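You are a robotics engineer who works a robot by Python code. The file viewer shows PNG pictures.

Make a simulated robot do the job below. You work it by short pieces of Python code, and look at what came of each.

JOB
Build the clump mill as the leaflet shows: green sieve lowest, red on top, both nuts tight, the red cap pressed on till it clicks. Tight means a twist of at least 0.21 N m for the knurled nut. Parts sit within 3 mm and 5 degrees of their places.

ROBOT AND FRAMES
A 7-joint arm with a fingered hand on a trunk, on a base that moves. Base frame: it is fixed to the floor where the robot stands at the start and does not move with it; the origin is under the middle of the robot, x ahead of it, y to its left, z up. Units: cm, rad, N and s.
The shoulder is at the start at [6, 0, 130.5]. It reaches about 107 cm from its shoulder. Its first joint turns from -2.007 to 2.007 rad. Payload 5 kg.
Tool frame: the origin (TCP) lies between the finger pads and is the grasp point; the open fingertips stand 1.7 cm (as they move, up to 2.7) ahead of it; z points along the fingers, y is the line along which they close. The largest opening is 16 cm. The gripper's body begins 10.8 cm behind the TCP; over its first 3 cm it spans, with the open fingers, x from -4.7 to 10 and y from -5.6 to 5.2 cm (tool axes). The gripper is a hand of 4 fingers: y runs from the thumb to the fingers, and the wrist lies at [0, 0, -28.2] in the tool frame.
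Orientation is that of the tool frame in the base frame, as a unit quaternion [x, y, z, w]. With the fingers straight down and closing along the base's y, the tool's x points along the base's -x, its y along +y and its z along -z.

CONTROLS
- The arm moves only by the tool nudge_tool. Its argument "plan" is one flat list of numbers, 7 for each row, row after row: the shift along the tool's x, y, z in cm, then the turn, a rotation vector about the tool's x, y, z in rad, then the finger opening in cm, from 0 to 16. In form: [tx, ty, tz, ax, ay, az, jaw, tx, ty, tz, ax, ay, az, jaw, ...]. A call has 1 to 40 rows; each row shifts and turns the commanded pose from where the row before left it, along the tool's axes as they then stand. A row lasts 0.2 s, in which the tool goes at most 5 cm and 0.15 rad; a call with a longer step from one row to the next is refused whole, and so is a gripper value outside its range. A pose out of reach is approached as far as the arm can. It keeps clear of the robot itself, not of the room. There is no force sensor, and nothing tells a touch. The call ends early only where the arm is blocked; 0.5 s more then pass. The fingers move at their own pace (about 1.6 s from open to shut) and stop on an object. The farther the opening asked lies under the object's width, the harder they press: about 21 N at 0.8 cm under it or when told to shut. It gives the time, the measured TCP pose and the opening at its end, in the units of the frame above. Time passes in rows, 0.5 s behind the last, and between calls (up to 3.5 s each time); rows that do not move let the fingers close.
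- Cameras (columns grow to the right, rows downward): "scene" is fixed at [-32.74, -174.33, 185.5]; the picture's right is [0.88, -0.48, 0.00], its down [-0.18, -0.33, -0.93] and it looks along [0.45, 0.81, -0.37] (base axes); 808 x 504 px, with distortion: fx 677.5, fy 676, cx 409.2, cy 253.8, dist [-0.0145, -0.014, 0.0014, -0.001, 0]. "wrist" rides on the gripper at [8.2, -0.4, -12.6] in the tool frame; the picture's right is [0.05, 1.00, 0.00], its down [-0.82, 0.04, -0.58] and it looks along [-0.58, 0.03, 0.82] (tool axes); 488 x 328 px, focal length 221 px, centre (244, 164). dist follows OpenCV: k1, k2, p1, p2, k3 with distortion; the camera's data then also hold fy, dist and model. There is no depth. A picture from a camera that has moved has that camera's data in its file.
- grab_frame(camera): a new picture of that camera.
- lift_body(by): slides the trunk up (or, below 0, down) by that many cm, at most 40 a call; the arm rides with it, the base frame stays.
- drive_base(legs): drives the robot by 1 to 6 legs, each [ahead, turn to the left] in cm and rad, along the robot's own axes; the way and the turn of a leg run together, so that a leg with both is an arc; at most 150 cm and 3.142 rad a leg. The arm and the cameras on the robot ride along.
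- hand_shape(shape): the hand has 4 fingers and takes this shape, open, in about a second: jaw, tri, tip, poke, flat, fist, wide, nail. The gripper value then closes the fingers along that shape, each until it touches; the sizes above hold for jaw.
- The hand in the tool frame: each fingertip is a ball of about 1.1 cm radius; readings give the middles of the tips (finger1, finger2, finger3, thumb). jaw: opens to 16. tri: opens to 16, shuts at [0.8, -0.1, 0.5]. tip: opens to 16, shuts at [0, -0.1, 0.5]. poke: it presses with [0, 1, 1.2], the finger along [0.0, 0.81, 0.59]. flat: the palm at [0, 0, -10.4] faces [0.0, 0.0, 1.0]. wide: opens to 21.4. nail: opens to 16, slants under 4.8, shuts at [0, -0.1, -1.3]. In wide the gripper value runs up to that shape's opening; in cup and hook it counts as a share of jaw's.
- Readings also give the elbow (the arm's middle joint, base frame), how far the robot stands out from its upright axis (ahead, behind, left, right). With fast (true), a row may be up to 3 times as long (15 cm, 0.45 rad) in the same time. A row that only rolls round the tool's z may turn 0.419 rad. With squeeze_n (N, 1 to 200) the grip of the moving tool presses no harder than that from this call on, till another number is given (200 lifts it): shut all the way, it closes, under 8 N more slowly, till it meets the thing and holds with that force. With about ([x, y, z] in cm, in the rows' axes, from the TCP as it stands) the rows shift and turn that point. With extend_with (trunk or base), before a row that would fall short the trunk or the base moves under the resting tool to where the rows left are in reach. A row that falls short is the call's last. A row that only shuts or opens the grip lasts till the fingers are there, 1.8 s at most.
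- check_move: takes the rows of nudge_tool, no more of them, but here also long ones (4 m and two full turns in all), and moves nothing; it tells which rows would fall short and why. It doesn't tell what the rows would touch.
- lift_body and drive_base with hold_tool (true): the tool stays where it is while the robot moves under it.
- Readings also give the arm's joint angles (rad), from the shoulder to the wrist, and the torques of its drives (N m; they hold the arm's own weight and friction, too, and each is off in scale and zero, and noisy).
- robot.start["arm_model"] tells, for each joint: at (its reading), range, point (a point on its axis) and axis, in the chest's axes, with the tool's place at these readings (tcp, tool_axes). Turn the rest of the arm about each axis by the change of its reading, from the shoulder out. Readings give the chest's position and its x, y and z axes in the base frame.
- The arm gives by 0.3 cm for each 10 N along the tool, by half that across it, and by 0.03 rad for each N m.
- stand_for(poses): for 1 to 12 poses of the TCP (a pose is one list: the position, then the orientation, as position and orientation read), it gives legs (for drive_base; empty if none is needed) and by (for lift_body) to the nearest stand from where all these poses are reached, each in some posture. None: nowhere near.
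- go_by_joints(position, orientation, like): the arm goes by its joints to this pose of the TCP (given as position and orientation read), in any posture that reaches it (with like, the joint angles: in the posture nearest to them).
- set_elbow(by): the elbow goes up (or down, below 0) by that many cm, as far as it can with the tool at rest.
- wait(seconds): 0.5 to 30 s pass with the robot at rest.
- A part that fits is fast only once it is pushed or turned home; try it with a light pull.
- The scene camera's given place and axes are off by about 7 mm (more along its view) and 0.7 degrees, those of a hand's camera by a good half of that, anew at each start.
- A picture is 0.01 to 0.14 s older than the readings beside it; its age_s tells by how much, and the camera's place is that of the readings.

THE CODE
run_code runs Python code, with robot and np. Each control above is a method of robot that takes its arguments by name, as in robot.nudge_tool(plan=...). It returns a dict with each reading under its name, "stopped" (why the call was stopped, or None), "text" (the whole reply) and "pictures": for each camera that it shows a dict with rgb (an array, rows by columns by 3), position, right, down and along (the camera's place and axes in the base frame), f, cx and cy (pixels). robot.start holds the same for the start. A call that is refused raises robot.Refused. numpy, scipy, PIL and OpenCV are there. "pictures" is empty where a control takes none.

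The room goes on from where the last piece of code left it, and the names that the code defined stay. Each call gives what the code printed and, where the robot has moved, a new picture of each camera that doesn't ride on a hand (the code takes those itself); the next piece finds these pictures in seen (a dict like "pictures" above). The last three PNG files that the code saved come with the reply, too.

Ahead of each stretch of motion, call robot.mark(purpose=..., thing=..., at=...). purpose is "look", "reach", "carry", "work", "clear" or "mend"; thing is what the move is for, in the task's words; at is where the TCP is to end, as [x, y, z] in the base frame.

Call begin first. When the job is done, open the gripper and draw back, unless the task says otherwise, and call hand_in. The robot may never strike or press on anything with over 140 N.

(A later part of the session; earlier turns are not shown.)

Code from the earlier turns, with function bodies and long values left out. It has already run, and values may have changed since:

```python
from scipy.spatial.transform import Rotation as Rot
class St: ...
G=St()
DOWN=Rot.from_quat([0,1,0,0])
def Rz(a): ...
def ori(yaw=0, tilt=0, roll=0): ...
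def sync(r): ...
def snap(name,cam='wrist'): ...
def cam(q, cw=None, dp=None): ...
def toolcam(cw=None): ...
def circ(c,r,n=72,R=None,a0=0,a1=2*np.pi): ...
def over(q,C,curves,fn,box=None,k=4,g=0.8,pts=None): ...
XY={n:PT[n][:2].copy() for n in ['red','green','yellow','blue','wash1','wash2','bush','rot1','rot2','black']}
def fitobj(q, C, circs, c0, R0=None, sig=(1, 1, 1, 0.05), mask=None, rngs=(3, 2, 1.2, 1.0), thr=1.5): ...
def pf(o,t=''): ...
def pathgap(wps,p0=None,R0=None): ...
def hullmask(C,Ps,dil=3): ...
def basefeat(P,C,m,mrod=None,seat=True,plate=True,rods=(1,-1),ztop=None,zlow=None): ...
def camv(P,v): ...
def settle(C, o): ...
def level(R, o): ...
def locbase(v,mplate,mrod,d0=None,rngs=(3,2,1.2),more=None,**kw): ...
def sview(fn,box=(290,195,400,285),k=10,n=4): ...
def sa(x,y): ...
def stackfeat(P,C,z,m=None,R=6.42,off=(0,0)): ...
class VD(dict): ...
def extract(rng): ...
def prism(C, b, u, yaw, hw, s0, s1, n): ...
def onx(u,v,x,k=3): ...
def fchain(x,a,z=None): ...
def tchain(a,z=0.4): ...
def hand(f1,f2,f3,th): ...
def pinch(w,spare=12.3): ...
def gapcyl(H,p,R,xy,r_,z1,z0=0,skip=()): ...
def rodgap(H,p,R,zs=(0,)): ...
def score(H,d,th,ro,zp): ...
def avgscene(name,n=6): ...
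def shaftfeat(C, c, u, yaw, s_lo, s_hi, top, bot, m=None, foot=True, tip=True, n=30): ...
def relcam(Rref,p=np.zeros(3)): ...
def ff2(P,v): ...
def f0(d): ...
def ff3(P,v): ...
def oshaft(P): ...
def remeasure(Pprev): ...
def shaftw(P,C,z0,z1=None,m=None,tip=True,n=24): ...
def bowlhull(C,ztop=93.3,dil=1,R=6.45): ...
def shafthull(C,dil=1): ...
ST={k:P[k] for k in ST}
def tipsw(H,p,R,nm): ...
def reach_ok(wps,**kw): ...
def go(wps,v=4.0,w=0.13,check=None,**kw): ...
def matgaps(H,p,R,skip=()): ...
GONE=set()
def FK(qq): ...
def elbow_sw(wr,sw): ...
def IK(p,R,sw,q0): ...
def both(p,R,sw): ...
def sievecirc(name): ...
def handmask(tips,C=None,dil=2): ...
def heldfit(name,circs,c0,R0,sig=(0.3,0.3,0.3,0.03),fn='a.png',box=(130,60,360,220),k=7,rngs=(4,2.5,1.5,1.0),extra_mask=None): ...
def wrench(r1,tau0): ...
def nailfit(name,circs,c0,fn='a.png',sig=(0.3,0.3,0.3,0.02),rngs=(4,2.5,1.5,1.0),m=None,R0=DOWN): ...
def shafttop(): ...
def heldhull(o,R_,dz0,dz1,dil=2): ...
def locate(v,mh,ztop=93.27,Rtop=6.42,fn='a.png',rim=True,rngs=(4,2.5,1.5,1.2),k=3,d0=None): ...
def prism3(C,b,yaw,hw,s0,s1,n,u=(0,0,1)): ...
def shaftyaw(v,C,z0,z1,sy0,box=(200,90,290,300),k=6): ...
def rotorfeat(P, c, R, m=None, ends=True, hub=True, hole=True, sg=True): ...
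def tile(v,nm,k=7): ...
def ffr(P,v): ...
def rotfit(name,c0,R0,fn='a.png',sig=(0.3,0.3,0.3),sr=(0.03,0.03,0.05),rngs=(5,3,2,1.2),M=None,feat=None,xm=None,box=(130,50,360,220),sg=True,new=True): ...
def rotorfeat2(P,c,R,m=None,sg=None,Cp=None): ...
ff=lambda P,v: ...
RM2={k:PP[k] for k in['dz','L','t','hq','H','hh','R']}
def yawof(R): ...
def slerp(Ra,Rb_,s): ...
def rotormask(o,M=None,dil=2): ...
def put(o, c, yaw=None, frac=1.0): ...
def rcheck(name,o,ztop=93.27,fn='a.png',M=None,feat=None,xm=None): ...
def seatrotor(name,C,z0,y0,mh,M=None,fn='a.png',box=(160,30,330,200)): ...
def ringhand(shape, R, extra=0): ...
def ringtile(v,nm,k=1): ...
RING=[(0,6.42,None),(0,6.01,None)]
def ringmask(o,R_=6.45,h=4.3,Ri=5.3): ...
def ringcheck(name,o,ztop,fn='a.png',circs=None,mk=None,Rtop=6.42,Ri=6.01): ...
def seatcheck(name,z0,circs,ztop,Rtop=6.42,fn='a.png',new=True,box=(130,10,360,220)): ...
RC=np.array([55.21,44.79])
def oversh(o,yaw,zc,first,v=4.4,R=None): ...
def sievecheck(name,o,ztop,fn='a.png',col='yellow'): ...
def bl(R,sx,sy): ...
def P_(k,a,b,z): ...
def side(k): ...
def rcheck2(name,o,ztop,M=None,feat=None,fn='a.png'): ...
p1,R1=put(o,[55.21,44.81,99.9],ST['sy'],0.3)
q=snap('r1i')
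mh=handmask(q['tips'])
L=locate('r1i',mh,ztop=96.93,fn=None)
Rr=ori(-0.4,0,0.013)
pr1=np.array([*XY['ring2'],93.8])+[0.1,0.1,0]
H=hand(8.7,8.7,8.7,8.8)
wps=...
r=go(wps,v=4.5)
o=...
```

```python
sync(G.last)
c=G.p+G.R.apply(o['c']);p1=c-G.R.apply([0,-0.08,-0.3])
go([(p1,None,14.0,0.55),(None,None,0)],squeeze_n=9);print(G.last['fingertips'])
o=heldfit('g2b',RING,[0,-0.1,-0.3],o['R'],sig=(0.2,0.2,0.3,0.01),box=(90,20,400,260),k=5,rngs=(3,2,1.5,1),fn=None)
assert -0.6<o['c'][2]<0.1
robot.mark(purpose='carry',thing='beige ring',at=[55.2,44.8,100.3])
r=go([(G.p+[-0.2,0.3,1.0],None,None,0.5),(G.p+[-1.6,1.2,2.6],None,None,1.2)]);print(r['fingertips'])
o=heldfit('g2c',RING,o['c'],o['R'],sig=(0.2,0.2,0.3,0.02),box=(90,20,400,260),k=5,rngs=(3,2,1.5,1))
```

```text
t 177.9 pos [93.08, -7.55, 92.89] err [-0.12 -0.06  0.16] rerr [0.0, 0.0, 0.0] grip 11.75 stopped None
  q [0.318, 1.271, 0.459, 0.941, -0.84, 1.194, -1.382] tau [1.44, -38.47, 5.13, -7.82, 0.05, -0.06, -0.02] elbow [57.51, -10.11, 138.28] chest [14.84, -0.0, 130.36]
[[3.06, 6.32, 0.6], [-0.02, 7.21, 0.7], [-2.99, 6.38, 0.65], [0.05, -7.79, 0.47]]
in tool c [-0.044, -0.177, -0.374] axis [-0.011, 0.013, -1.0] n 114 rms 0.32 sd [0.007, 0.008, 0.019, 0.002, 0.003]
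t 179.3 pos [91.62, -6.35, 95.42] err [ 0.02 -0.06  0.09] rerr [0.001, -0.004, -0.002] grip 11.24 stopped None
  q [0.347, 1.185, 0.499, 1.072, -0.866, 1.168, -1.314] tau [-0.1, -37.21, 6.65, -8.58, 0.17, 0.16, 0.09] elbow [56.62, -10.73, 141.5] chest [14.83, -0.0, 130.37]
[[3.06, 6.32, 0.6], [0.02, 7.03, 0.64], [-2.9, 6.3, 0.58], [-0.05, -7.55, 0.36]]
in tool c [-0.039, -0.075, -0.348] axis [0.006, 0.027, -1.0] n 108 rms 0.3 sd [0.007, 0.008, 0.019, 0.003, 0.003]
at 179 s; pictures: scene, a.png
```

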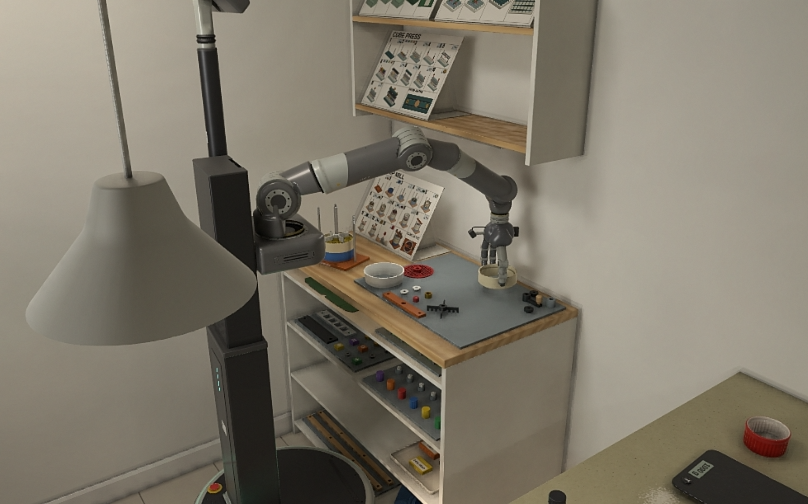

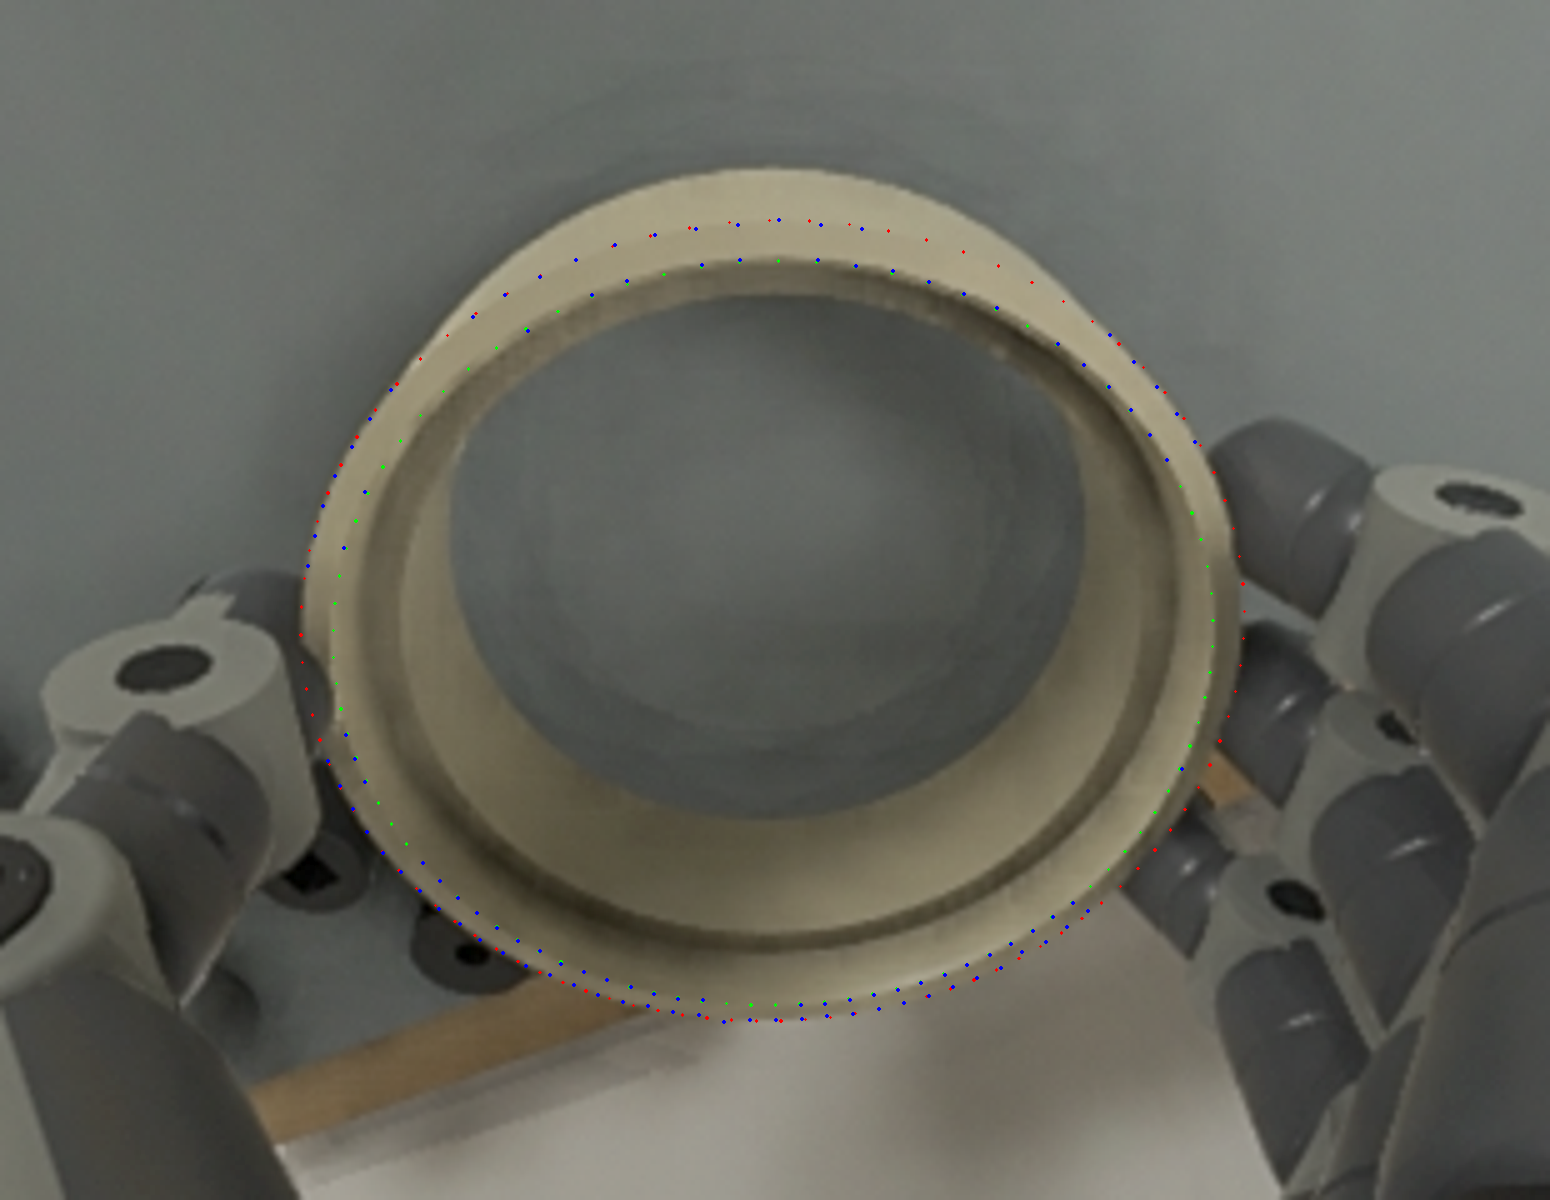

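```python
sync(G.last);GONE.add('ring2')
Rl=level(G.R,o);Rl=Rz(-0.75-yawof(Rl*DOWN.inv()))*Rl;pt=np.array([55.22,44.8,103.3])-Rl.apply(o['c']);R0_=G.R
wps=[([82,3,97.0],None,None,3.5),([70.5,15.5,105.3],slerp(R0_,Rl,0.5),None),([63,26.5,113.7],Rl,None),([58,38,115.8],Rl,None),(pt+[0.3,-1,12.8],Rl,None,3.3),(pt+[0,0,11.2],Rl,None,2.0),(pt+[0,0,1.5],Rl,None,3.0),(pt,Rl,None,0.9)]
print(pathgap(wps)[0].min())
r=go(wps,v=4.4);print(r['fingertips'])
o,b,L=ringcheck('g2d',o,96.93)
```

```text
8.1
t 184.8 pos [55.19, 44.84, 103.12] err [-0.06 -0.05  0.17] rerr [-0.002, 0.003, 0.005] grip 11.21 stopped None
  q [-0.473, 0.75, 0.572, 1.761, -0.785, 0.894, 0.262] tau [0.42, -28.62, 5.86, -7.72, -0.12, -0.21, 0.27] elbow [45.51, 15.27, 156.33] chest [14.82, -0.01, 130.39]
[[3.0, 6.19, 0.63], [-0.01, 6.99, 0.74], [-2.9, 6.3, 0.58], [-0.04, -7.37, 0.47]]
in tool c [-0.048, -0.056, -0.081] axis [0.031, 0.048, -0.998] n 68 rms 0.39 sd [0.008, 0.008, 0.024, 0.004, 0.004]
loc n 112 rms 0.33 d [-0.016, -0.152, -0.038, 0.0, -0.0, 0.001] sd [0.005, 0.004, 0.01, 0.001, 0.001, 0.001]
rim below c [55.195, 44.769, 96.865] axis [0.003, -0.001, 1.0] n 56 rms 0.16 sd [0.01, 0.012, 0.027, 0.003, 0.004]
held [55.17, 44.647, 103.066] axis [-0.001, 0.031, 1.0] tcp [ 55.17  44.72 102.99]
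at 185 s; pictures: scene, a.png
```

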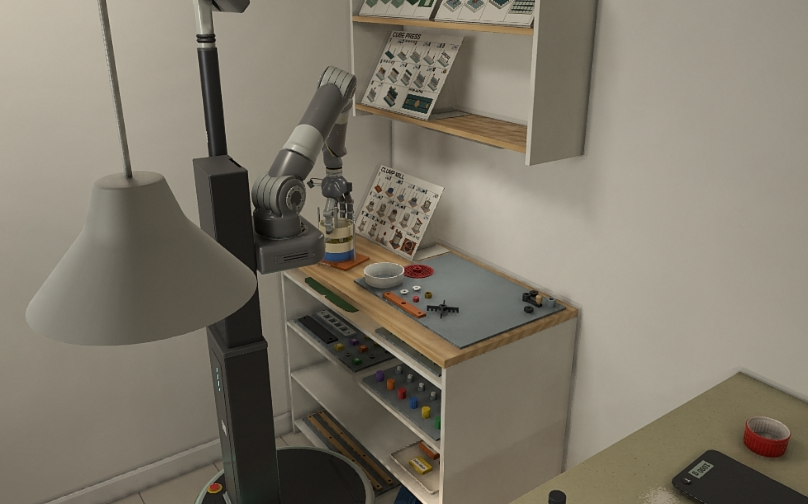

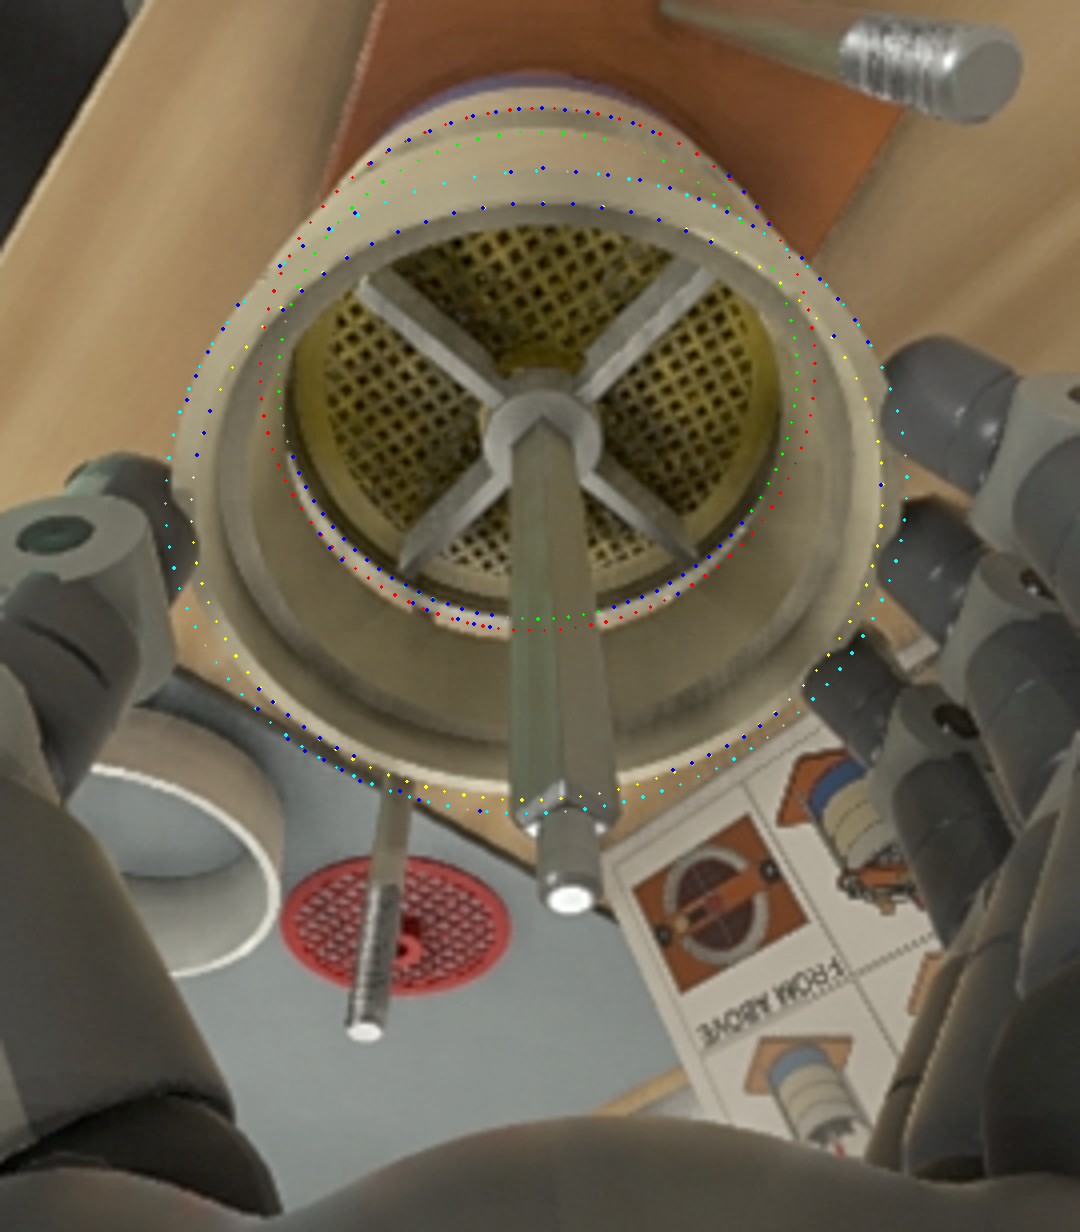

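```python
def multifit(q,C,circs,c0,R0,mask,dzs=(-0.3,-0.15,0,0.15,0.3),das=(-0.025,0,0.025),sig=(0.2,0.2,0.3,0.03),rngs=(2,1.5,1,0.8)):
    best=[]
    for dz in dzs:
        for da in das:
            try: oo=fitobj(q,C,circs,np.array(c0)+R0.apply([0,0,dz]),R0*Rot.from_rotvec(R0.inv().apply(C['right'])*da),mask=mask,sig=sig,rngs=rngs)
            except Exception as e: continue
            best.append((oo['n']*(1-oo['rms']),oo))
    best.sort(key=lambda x:-x[0]);return best[0][1]
def ringcheck(name,o,ztop,fn='a.png',circs=None,mk=None,Rtop=6.42,Ri=6.01,new=True,cb=None):
    q=snap(name) if new else G.pics[name]
    o=multifit(q,toolcam(),circs or RING,o['c'],o['R'],handmask(q['tips'])|shafthull(cam(q),2));pf(o,'in tool')
    mh=handmask(q['tips'])|(mk or ringmask)(o)
    L=locate(name,mh,ztop=ztop,fn=None,rim=False)
    b=None;cur=[];pts=o['pts']
    try:
        b=fitobj(q,L['C'],[(0,Rtop,None),(0,Ri,None)],[*(RC if cb is None else cb),ztop],mask=mh|shafthull(L['C'],2),sig=(0.1,0.1,0.03,0.003),rngs=(2,1.5,1));pf(b,'rim below');cur=b['curves'];pts=np.r_[b['pts'],pts]
    except Exception as e: print(e)
    c=G.p+G.R.apply(o['c']);a=G.R.apply(o['axis'])
    print('held',c.round(3).tolist(),'foot',(c-4.3*a).round(3).tolist(),'axis',a.round(3).tolist(),'tcp',G.p)
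    if fn: over(q,L['C'],cur+[G.p+G.R.apply(c_) for c_ in o['curves']],fn,(110,20,380,280),5,pts=pts)
    return o,b,L
o,b,L=ringcheck('g2d',o,96.9,new=False)
```

```text
in tool c [-0.048, -0.074, 0.174] axis [-0.011, 0.032, -0.999] n 93 rms 0.22 sd [0.007, 0.008, 0.018, 0.003, 0.003]
loc n 95 rms 0.28 d [-0.013, -0.152, -0.036, 0.0, -0.0, 0.001] sd [0.005, 0.004, 0.011, 0.001, 0.001, 0.001]
rim below c [55.195, 44.763, 96.857] axis [0.001, -0.001, 1.0] n 31 rms 0.1 sd [0.016, 0.017, 0.03, 0.003, 0.003]
held [55.164, 44.64, 102.814] foot [55.08, 44.68, 98.515] axis [0.019, -0.009, 1.0] tcp [ 55.18  44.72 102.99]
at 185 s; pictures: a.png
```

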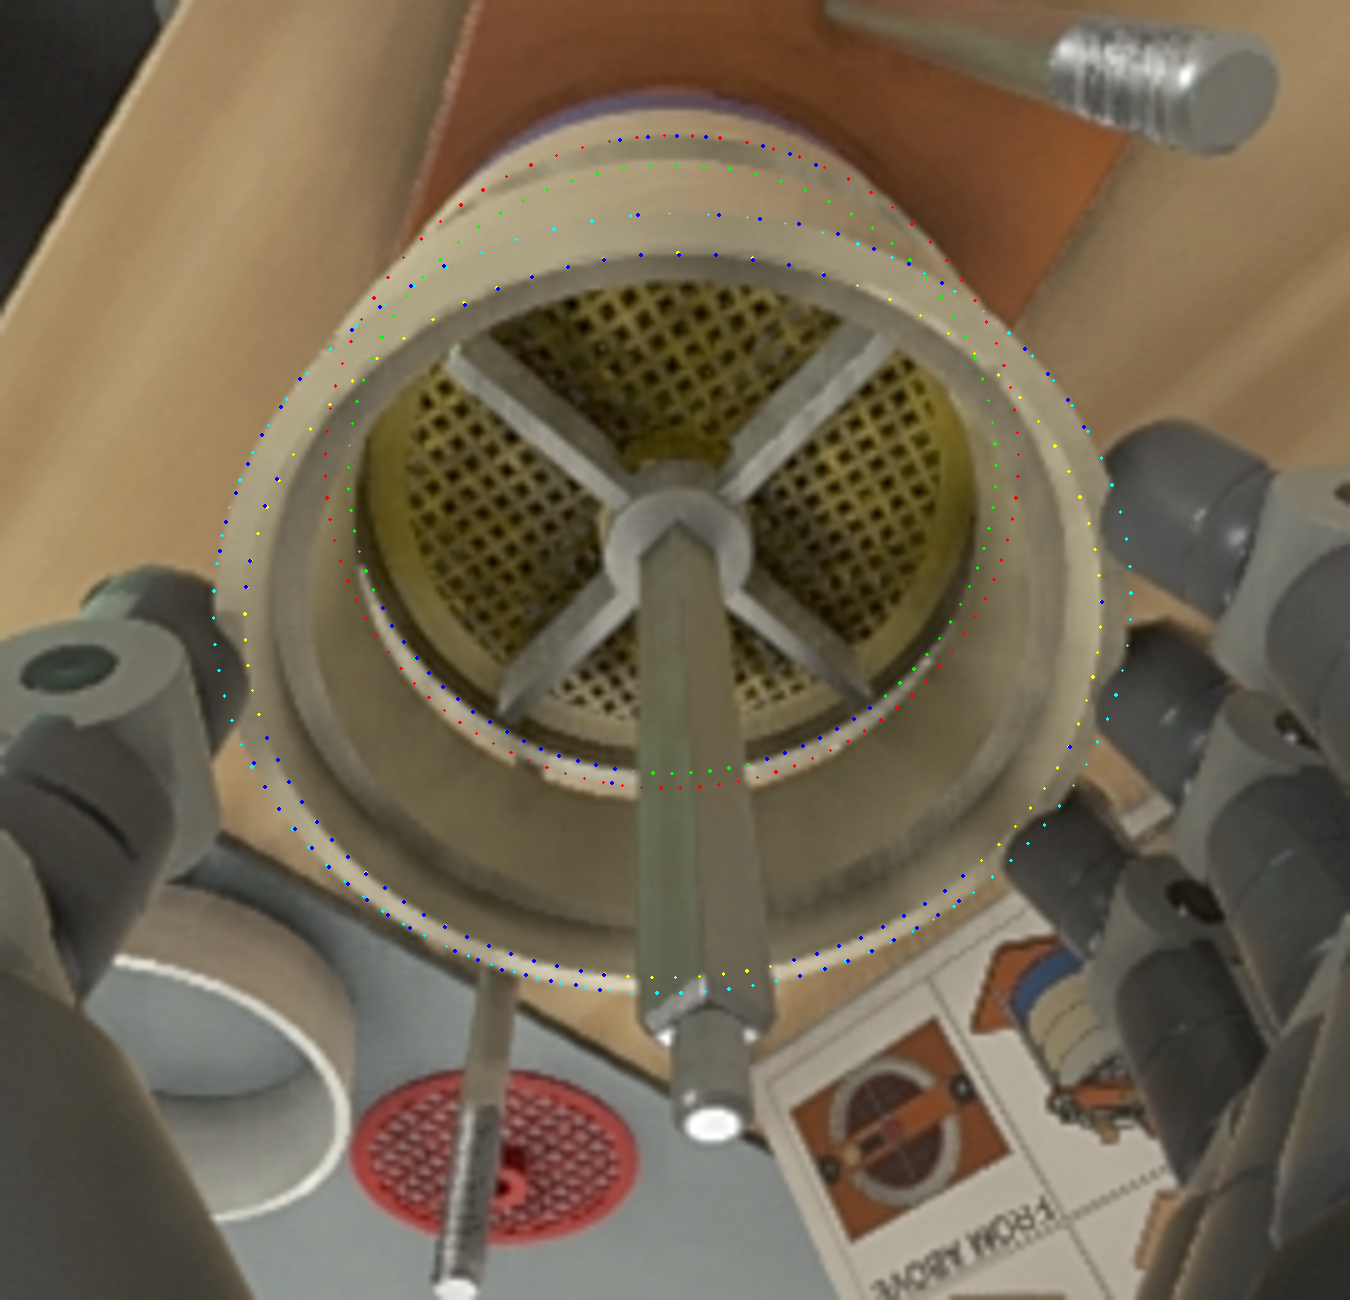

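```python
RC=np.array([55.2,44.775])
p1,R1=put(o,[*RC,101.45],frac=0.85)
r=go([(p1+[0,0,0.9],R1,None),(p1,R1,None,0.45)]);print(r['fingertips'])
o,b,L=ringcheck('g2e',o,96.9)
```

```text
t 185.9 pos [55.26, 44.93, 101.67] err [0.05 0.07 0.04] rerr [-0.001, 0.003, -0.002] grip 11.21 stopped None
  q [-0.485, 0.777, 0.569, 1.759, -0.831, 0.88, 0.311] tau [0.8, -29.34, 6.42, -7.0, -0.15, -0.12, 0.04] elbow [45.89, 15.95, 155.57] chest [14.89, 0.09, 130.39]
[[3.0, 6.19, 0.63], [-0.01, 6.99, 0.74], [-2.9, 6.3, 0.58], [-0.04, -7.37, 0.47]]
in tool c [-0.044, -0.071, 0.175] axis [-0.012, 0.032, -0.999] n 93 rms 0.21 sd [0.007, 0.008, 0.018, 0.003, 0.003]
loc n 91 rms 0.26 d [-0.104, -0.076, -0.068, -0.0, 0.001, -0.001] sd [0.005, 0.005, 0.016, 0.001, 0.001, 0.001]
numpy/_core/fromnumeric.py:3860: RuntimeWarning: Mean of empty slice.
  return _methods._mean(a, axis=axis, dtype=dtype,
numpy/_core/_methods.py:144: RuntimeWarning: invalid value encountered in scalar divide
  ret = ret.dtype.type(ret / rcount)
rim below c [55.2, 44.775, 96.9] axis [0.0, 0.0, 1.0] n 0 rms nan sd [0.1, 0.1, 0.03, 0.003, 0.003]
held [55.227, 44.793, 101.375] foot [55.2, 44.791, 97.075] axis [0.006, 0.0, 1.0] tcp [ 55.24  44.87 101.55]
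at 186 s; pictures: scene, a.png
```

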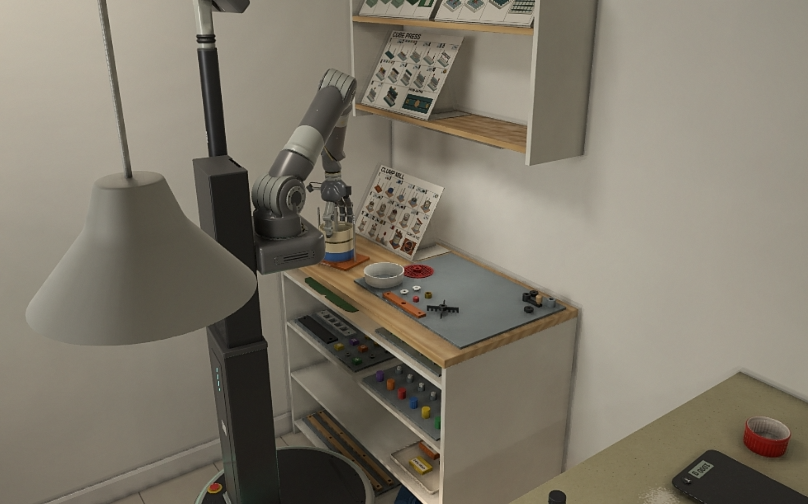

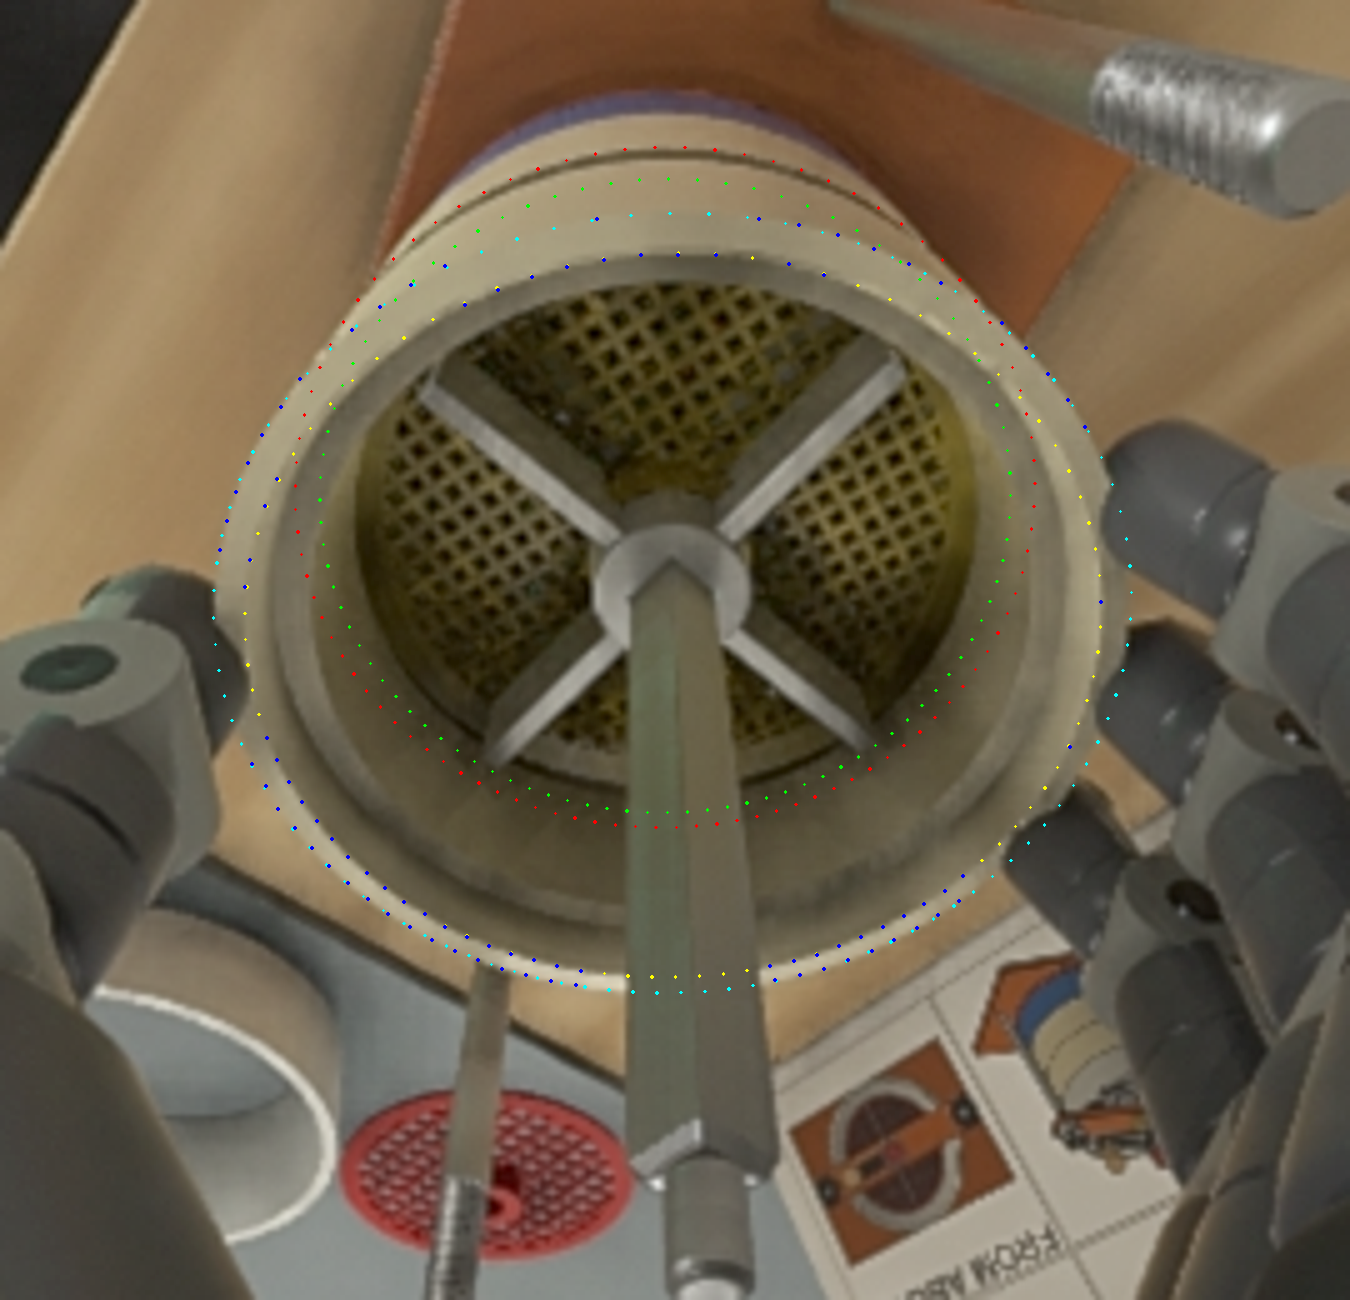

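```python
r=go([(G.p+[0,-0.01,-0.85],None,None,0.3)]);print(r['fingertips'])
import warnings;warnings.filterwarnings('ignore')
o,b,L=ringcheck('g2f',o,96.9)
```

```text
t 186.7 pos [55.29, 44.84, 100.76] err [ 0.05 -0.02  0.06] rerr [0.001, 0.001, 0.001] grip 11.21 stopped None
  q [-0.49, 0.791, 0.56, 1.759, -0.836, 0.864, 0.321] tau [1.35, -29.36, 6.04, -7.53, -0.07, -0.03, 0.24] elbow [45.97, 16.31, 155.26] chest [14.9, 0.1, 130.39]
[[3.0, 6.19, 0.63], [-0.01, 6.99, 0.74], [-2.9, 6.3, 0.58], [-0.04, -7.37, 0.47]]
in tool c [-0.042, -0.068, 0.173] axis [-0.013, 0.033, -0.999] n 96 rms 0.21 sd [0.007, 0.008, 0.018, 0.002, 0.003]
loc n 95 rms 0.29 d [-0.102, -0.007, -0.066, -0.001, -0.0, -0.0] sd [0.005, 0.006, 0.024, 0.001, 0.001, 0.001]
rim below c [55.2, 44.775, 96.9] axis [0.0, 0.0, 1.0] n 0 rms nan sd [0.1, 0.1, 0.03, 0.003, 0.003]
held [55.273, 44.733, 100.532] foot [55.244, 44.733, 96.232] axis [0.007, -0.0, 1.0] tcp [ 55.28  44.81 100.71]
at 187 s; pictures: scene, a.png
```

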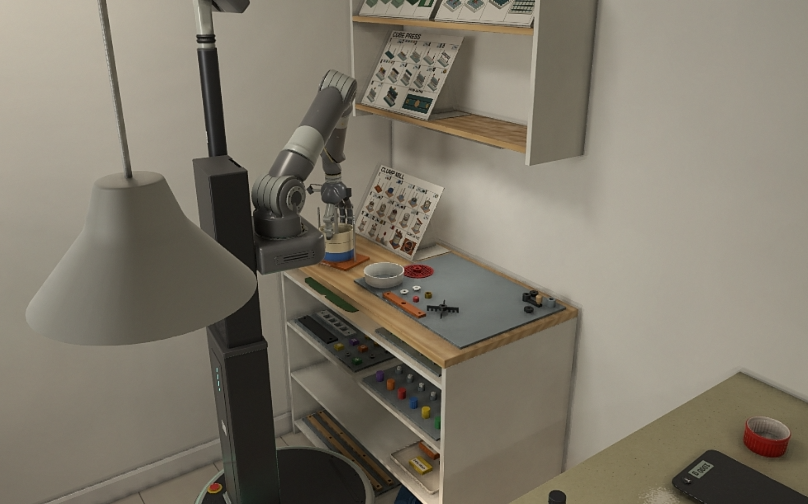

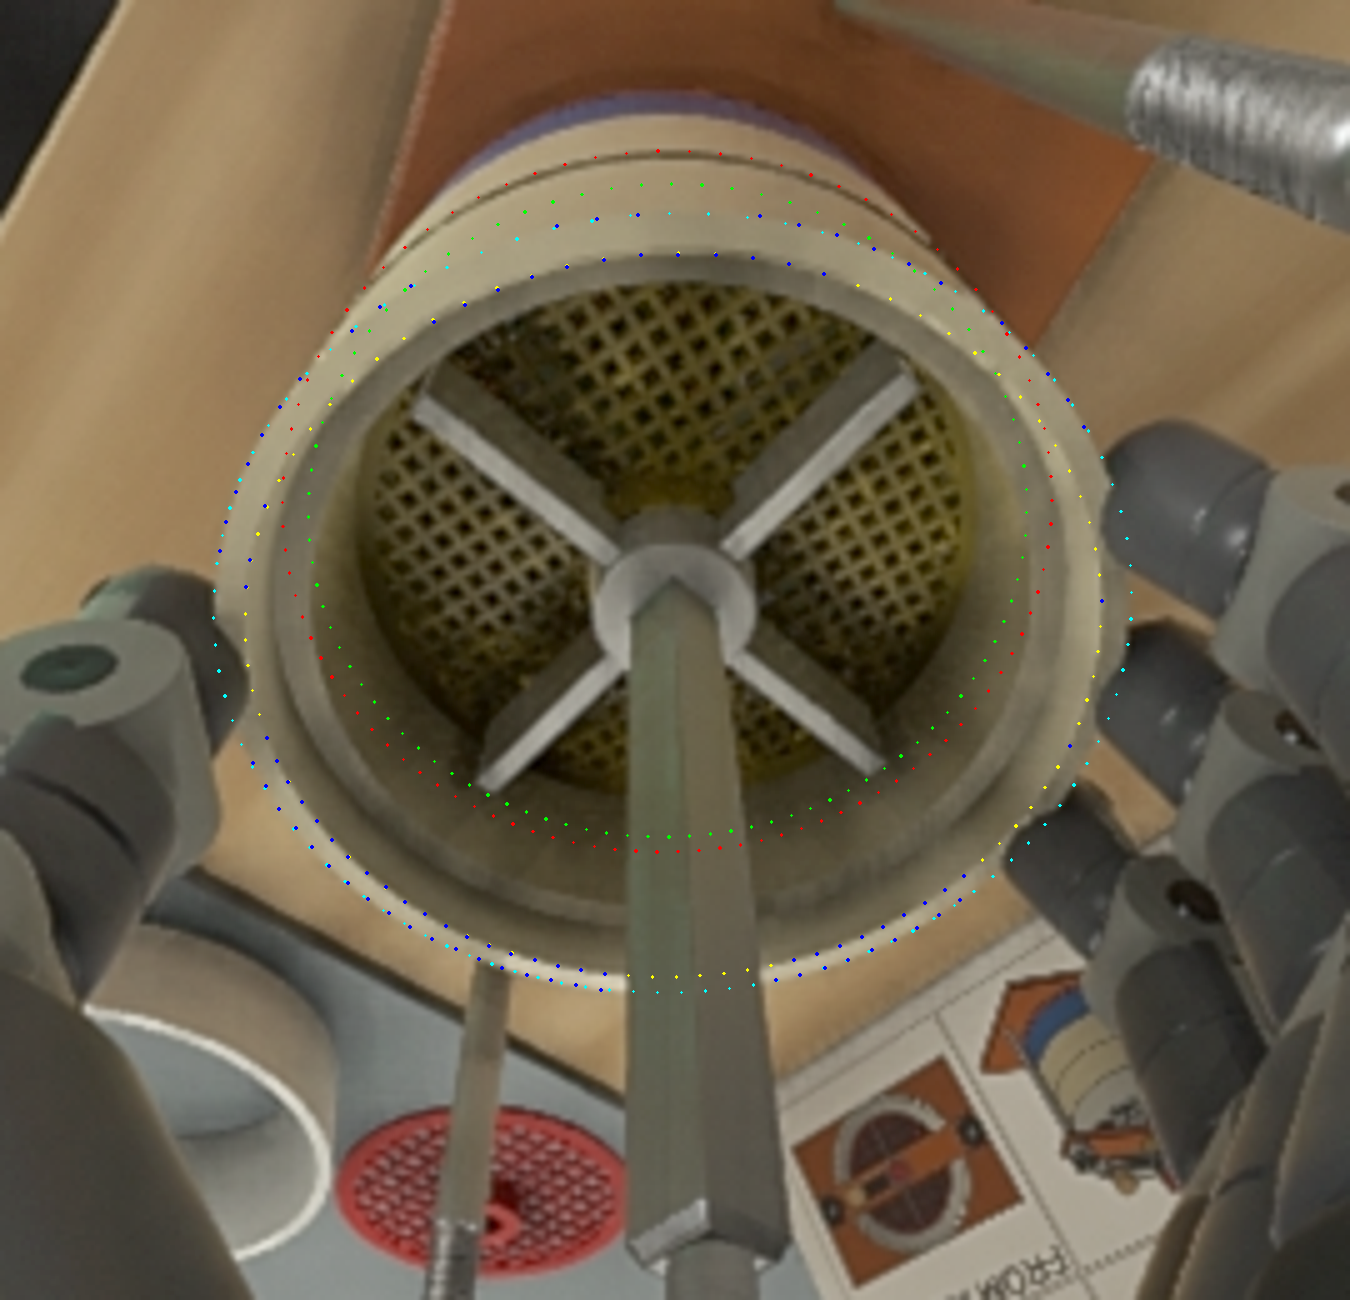

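```python
r=go([(G.p+[-0.04,0.06,-0.04],None,None)],quiet=True)
robot.mark(purpose='clear',thing='beige ring',at=[57,41,113])
r=go([(None,None,14.0)])
b,L=seatcheck('g2g',100.5,RING,100.5,box=(110,20,380,250))
sview('b.png',box=(310,200,375,275),k=12,n=8)
```

```text
t 188.6 pos [55.28, 44.87, 100.76] err [0.04 0.   0.09] rerr [0.001, 0.001, -0.001] grip 13.93 stopped None
  q [-0.492, 0.791, 0.559, 1.759, -0.836, 0.864, 0.323] tau [0.85, -28.93, 5.96, -7.27, -0.16, -0.05, -0.01] elbow [46.03, 15.86, 155.4] chest [14.89, 0.09, 130.39]
loc n 94 rms 0.29 d [-0.077, -0.138, -0.064, 0.0, 0.002, -0.0] sd [0.005, 0.005, 0.024, 0.001, 0.001, 0.001]
seated c [55.196, 44.774, 100.466] axis [0.008, -0.002, 1.0] n 143 rms 0.32 sd [0.006, 0.007, 0.011, 0.002, 0.002]
at 189 s; pictures: scene, a.png, b.png
```

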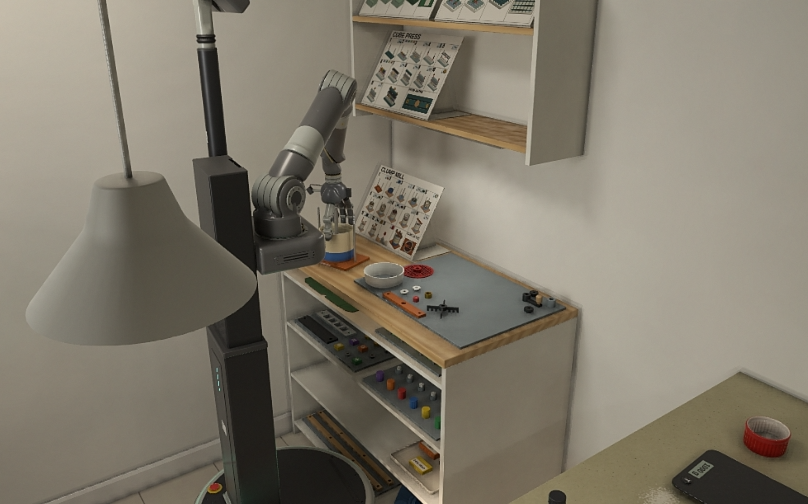

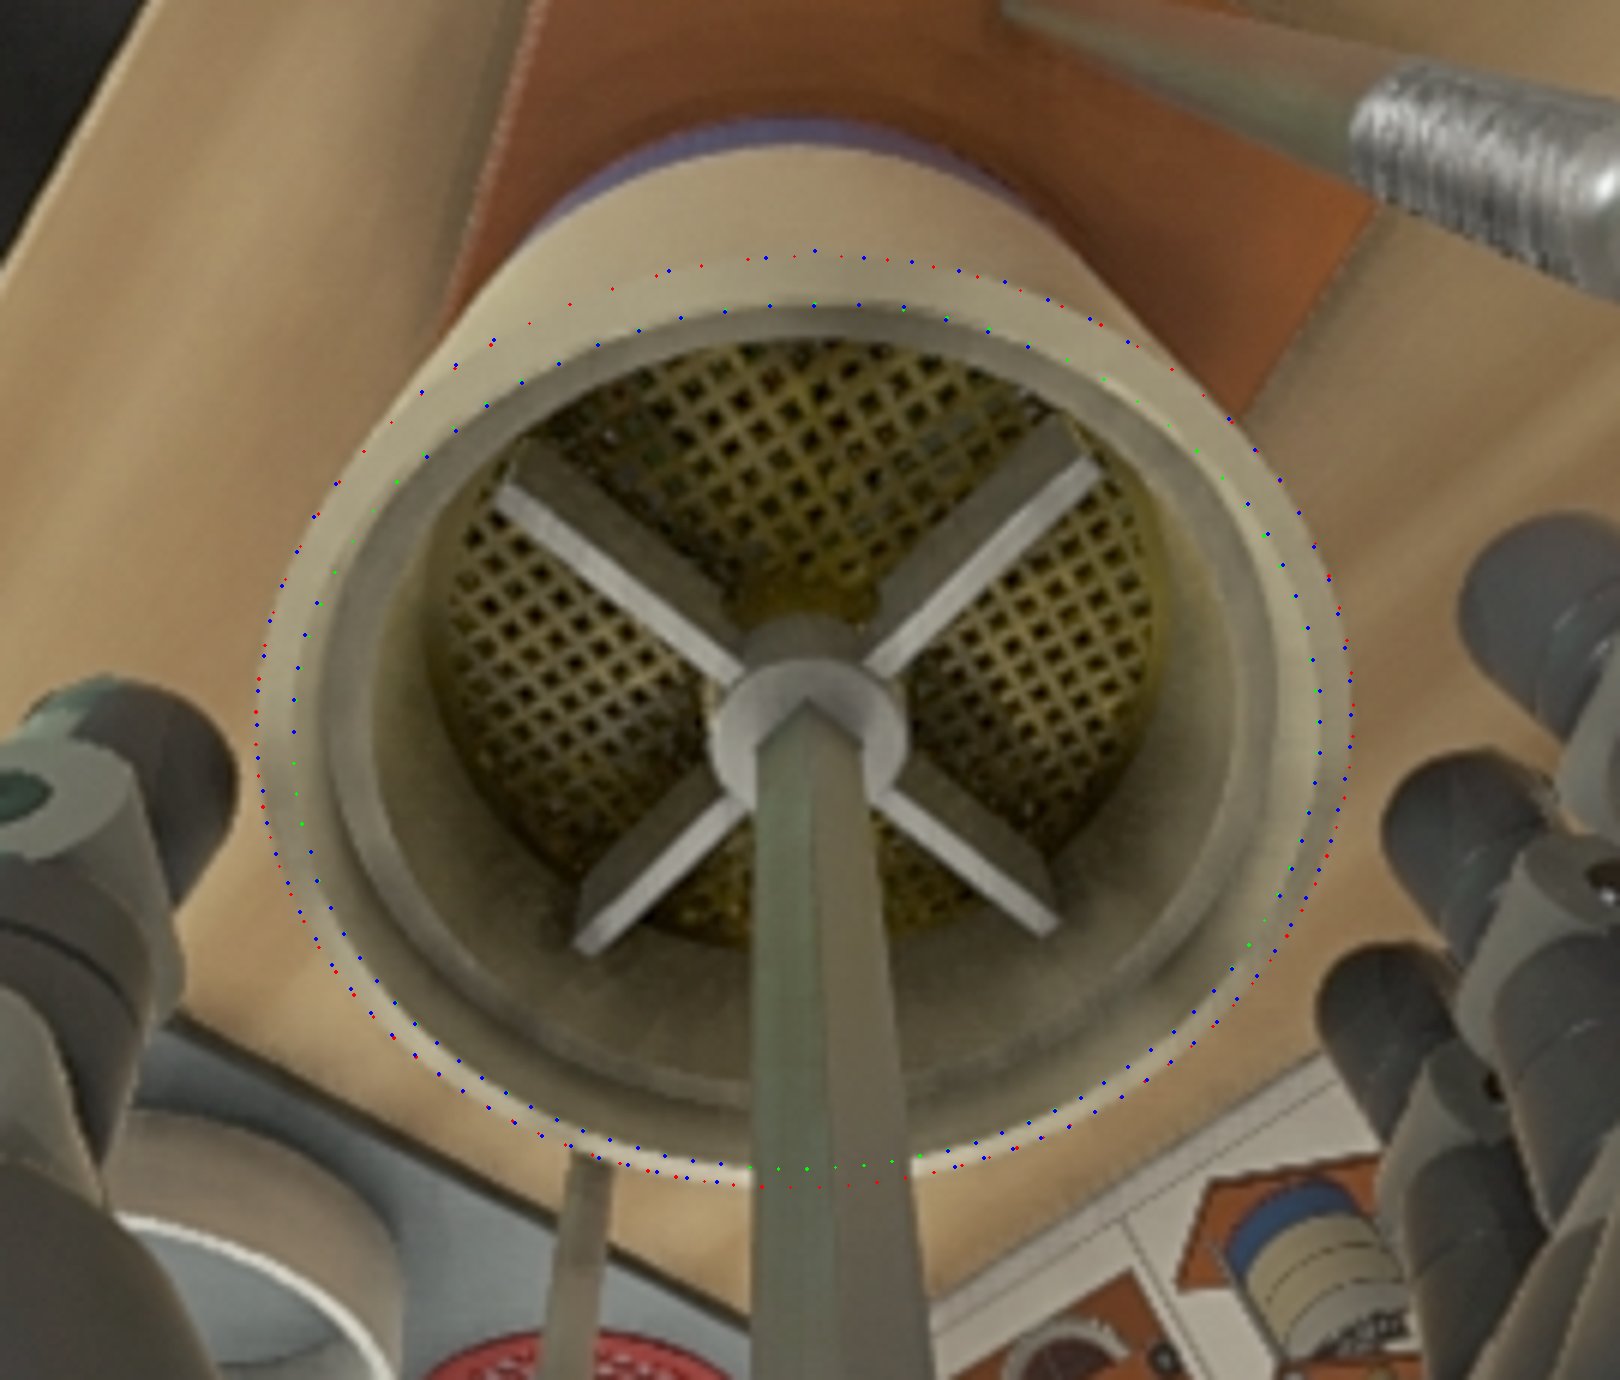

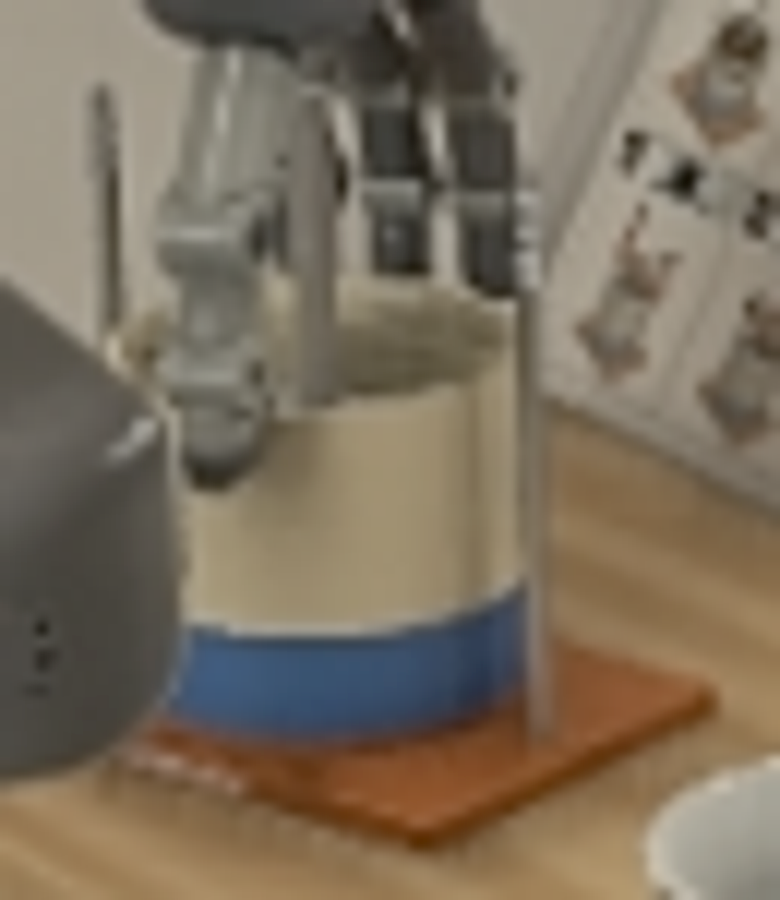

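```python
Ry=ori(0.35);py=np.array([*XY['red'],90.3])
print(matgaps(hand(12.3,3.4,12.3,4.2),py-[0,0,1.15],Ry,skip=('red','redhub','mat')))
go([([55.25,44.85,109.3],None,None,3.0),([55.5,44.4,112.5],None,None,3.3),([57.5,40.5,113.2],None,None)],quiet=True)
robot.mark(purpose='reach',thing='red sieve',at=[*XY['red'],89.15])
r=robot.hand_shape(shape='nail');G.last=r;G.jaw=16
wps=[([65,31,111],ori(-0.3),10),([71.5,23,103],ori(0.2),5.5),(py+[-0.8,1,6.5],Ry,4.0),(py+[0,0,2.5],Ry,4.0,2.1),(py,Ry,4.0,0.9)]
print(pathgap(wps)[0].min())
r=go(wps,v=4.3);print(r['fingertips'])
o=nailfit('d1',sievecirc('red'),G.R.inv().apply(np.array([*XY['red'],90.22])-np.array(r['position'])),sig=(0.4,0.4,0.4,0.01))
print(np.array(r['position'])+G.R.apply(o['c']))
```

```text
{}
8.7
t 194.5 pos [75.0, 19.18, 90.3] err [-0.12  0.16  0.  ] rerr [-0.002, -0.0, -0.008] grip 3.83 stopped None
  q [0.098, 1.049, 0.586, 1.66, -1.054, 0.815, -1.192] tau [0.03, -30.59, 7.93, -5.37, 0.0, -0.08, 0.17] elbow [56.4, -1.19, 147.03] chest [14.84, -0.02, 130.45]
[[2.94, 12.04, -1.12], [0.05, 2.84, -1.29], [-3.01, 12.34, -1.33], [0.06, -3.4, -1.37]]
in tool c [-0.213, -0.155, 0.176] axis [0.001, -0.0, -1.0] n 127 rms 0.23 sd [0.006, 0.006, 0.013, 0.003, 0.002]
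[75.25 19.11 90.12]
at 194 s; pictures: scene, a.png
```

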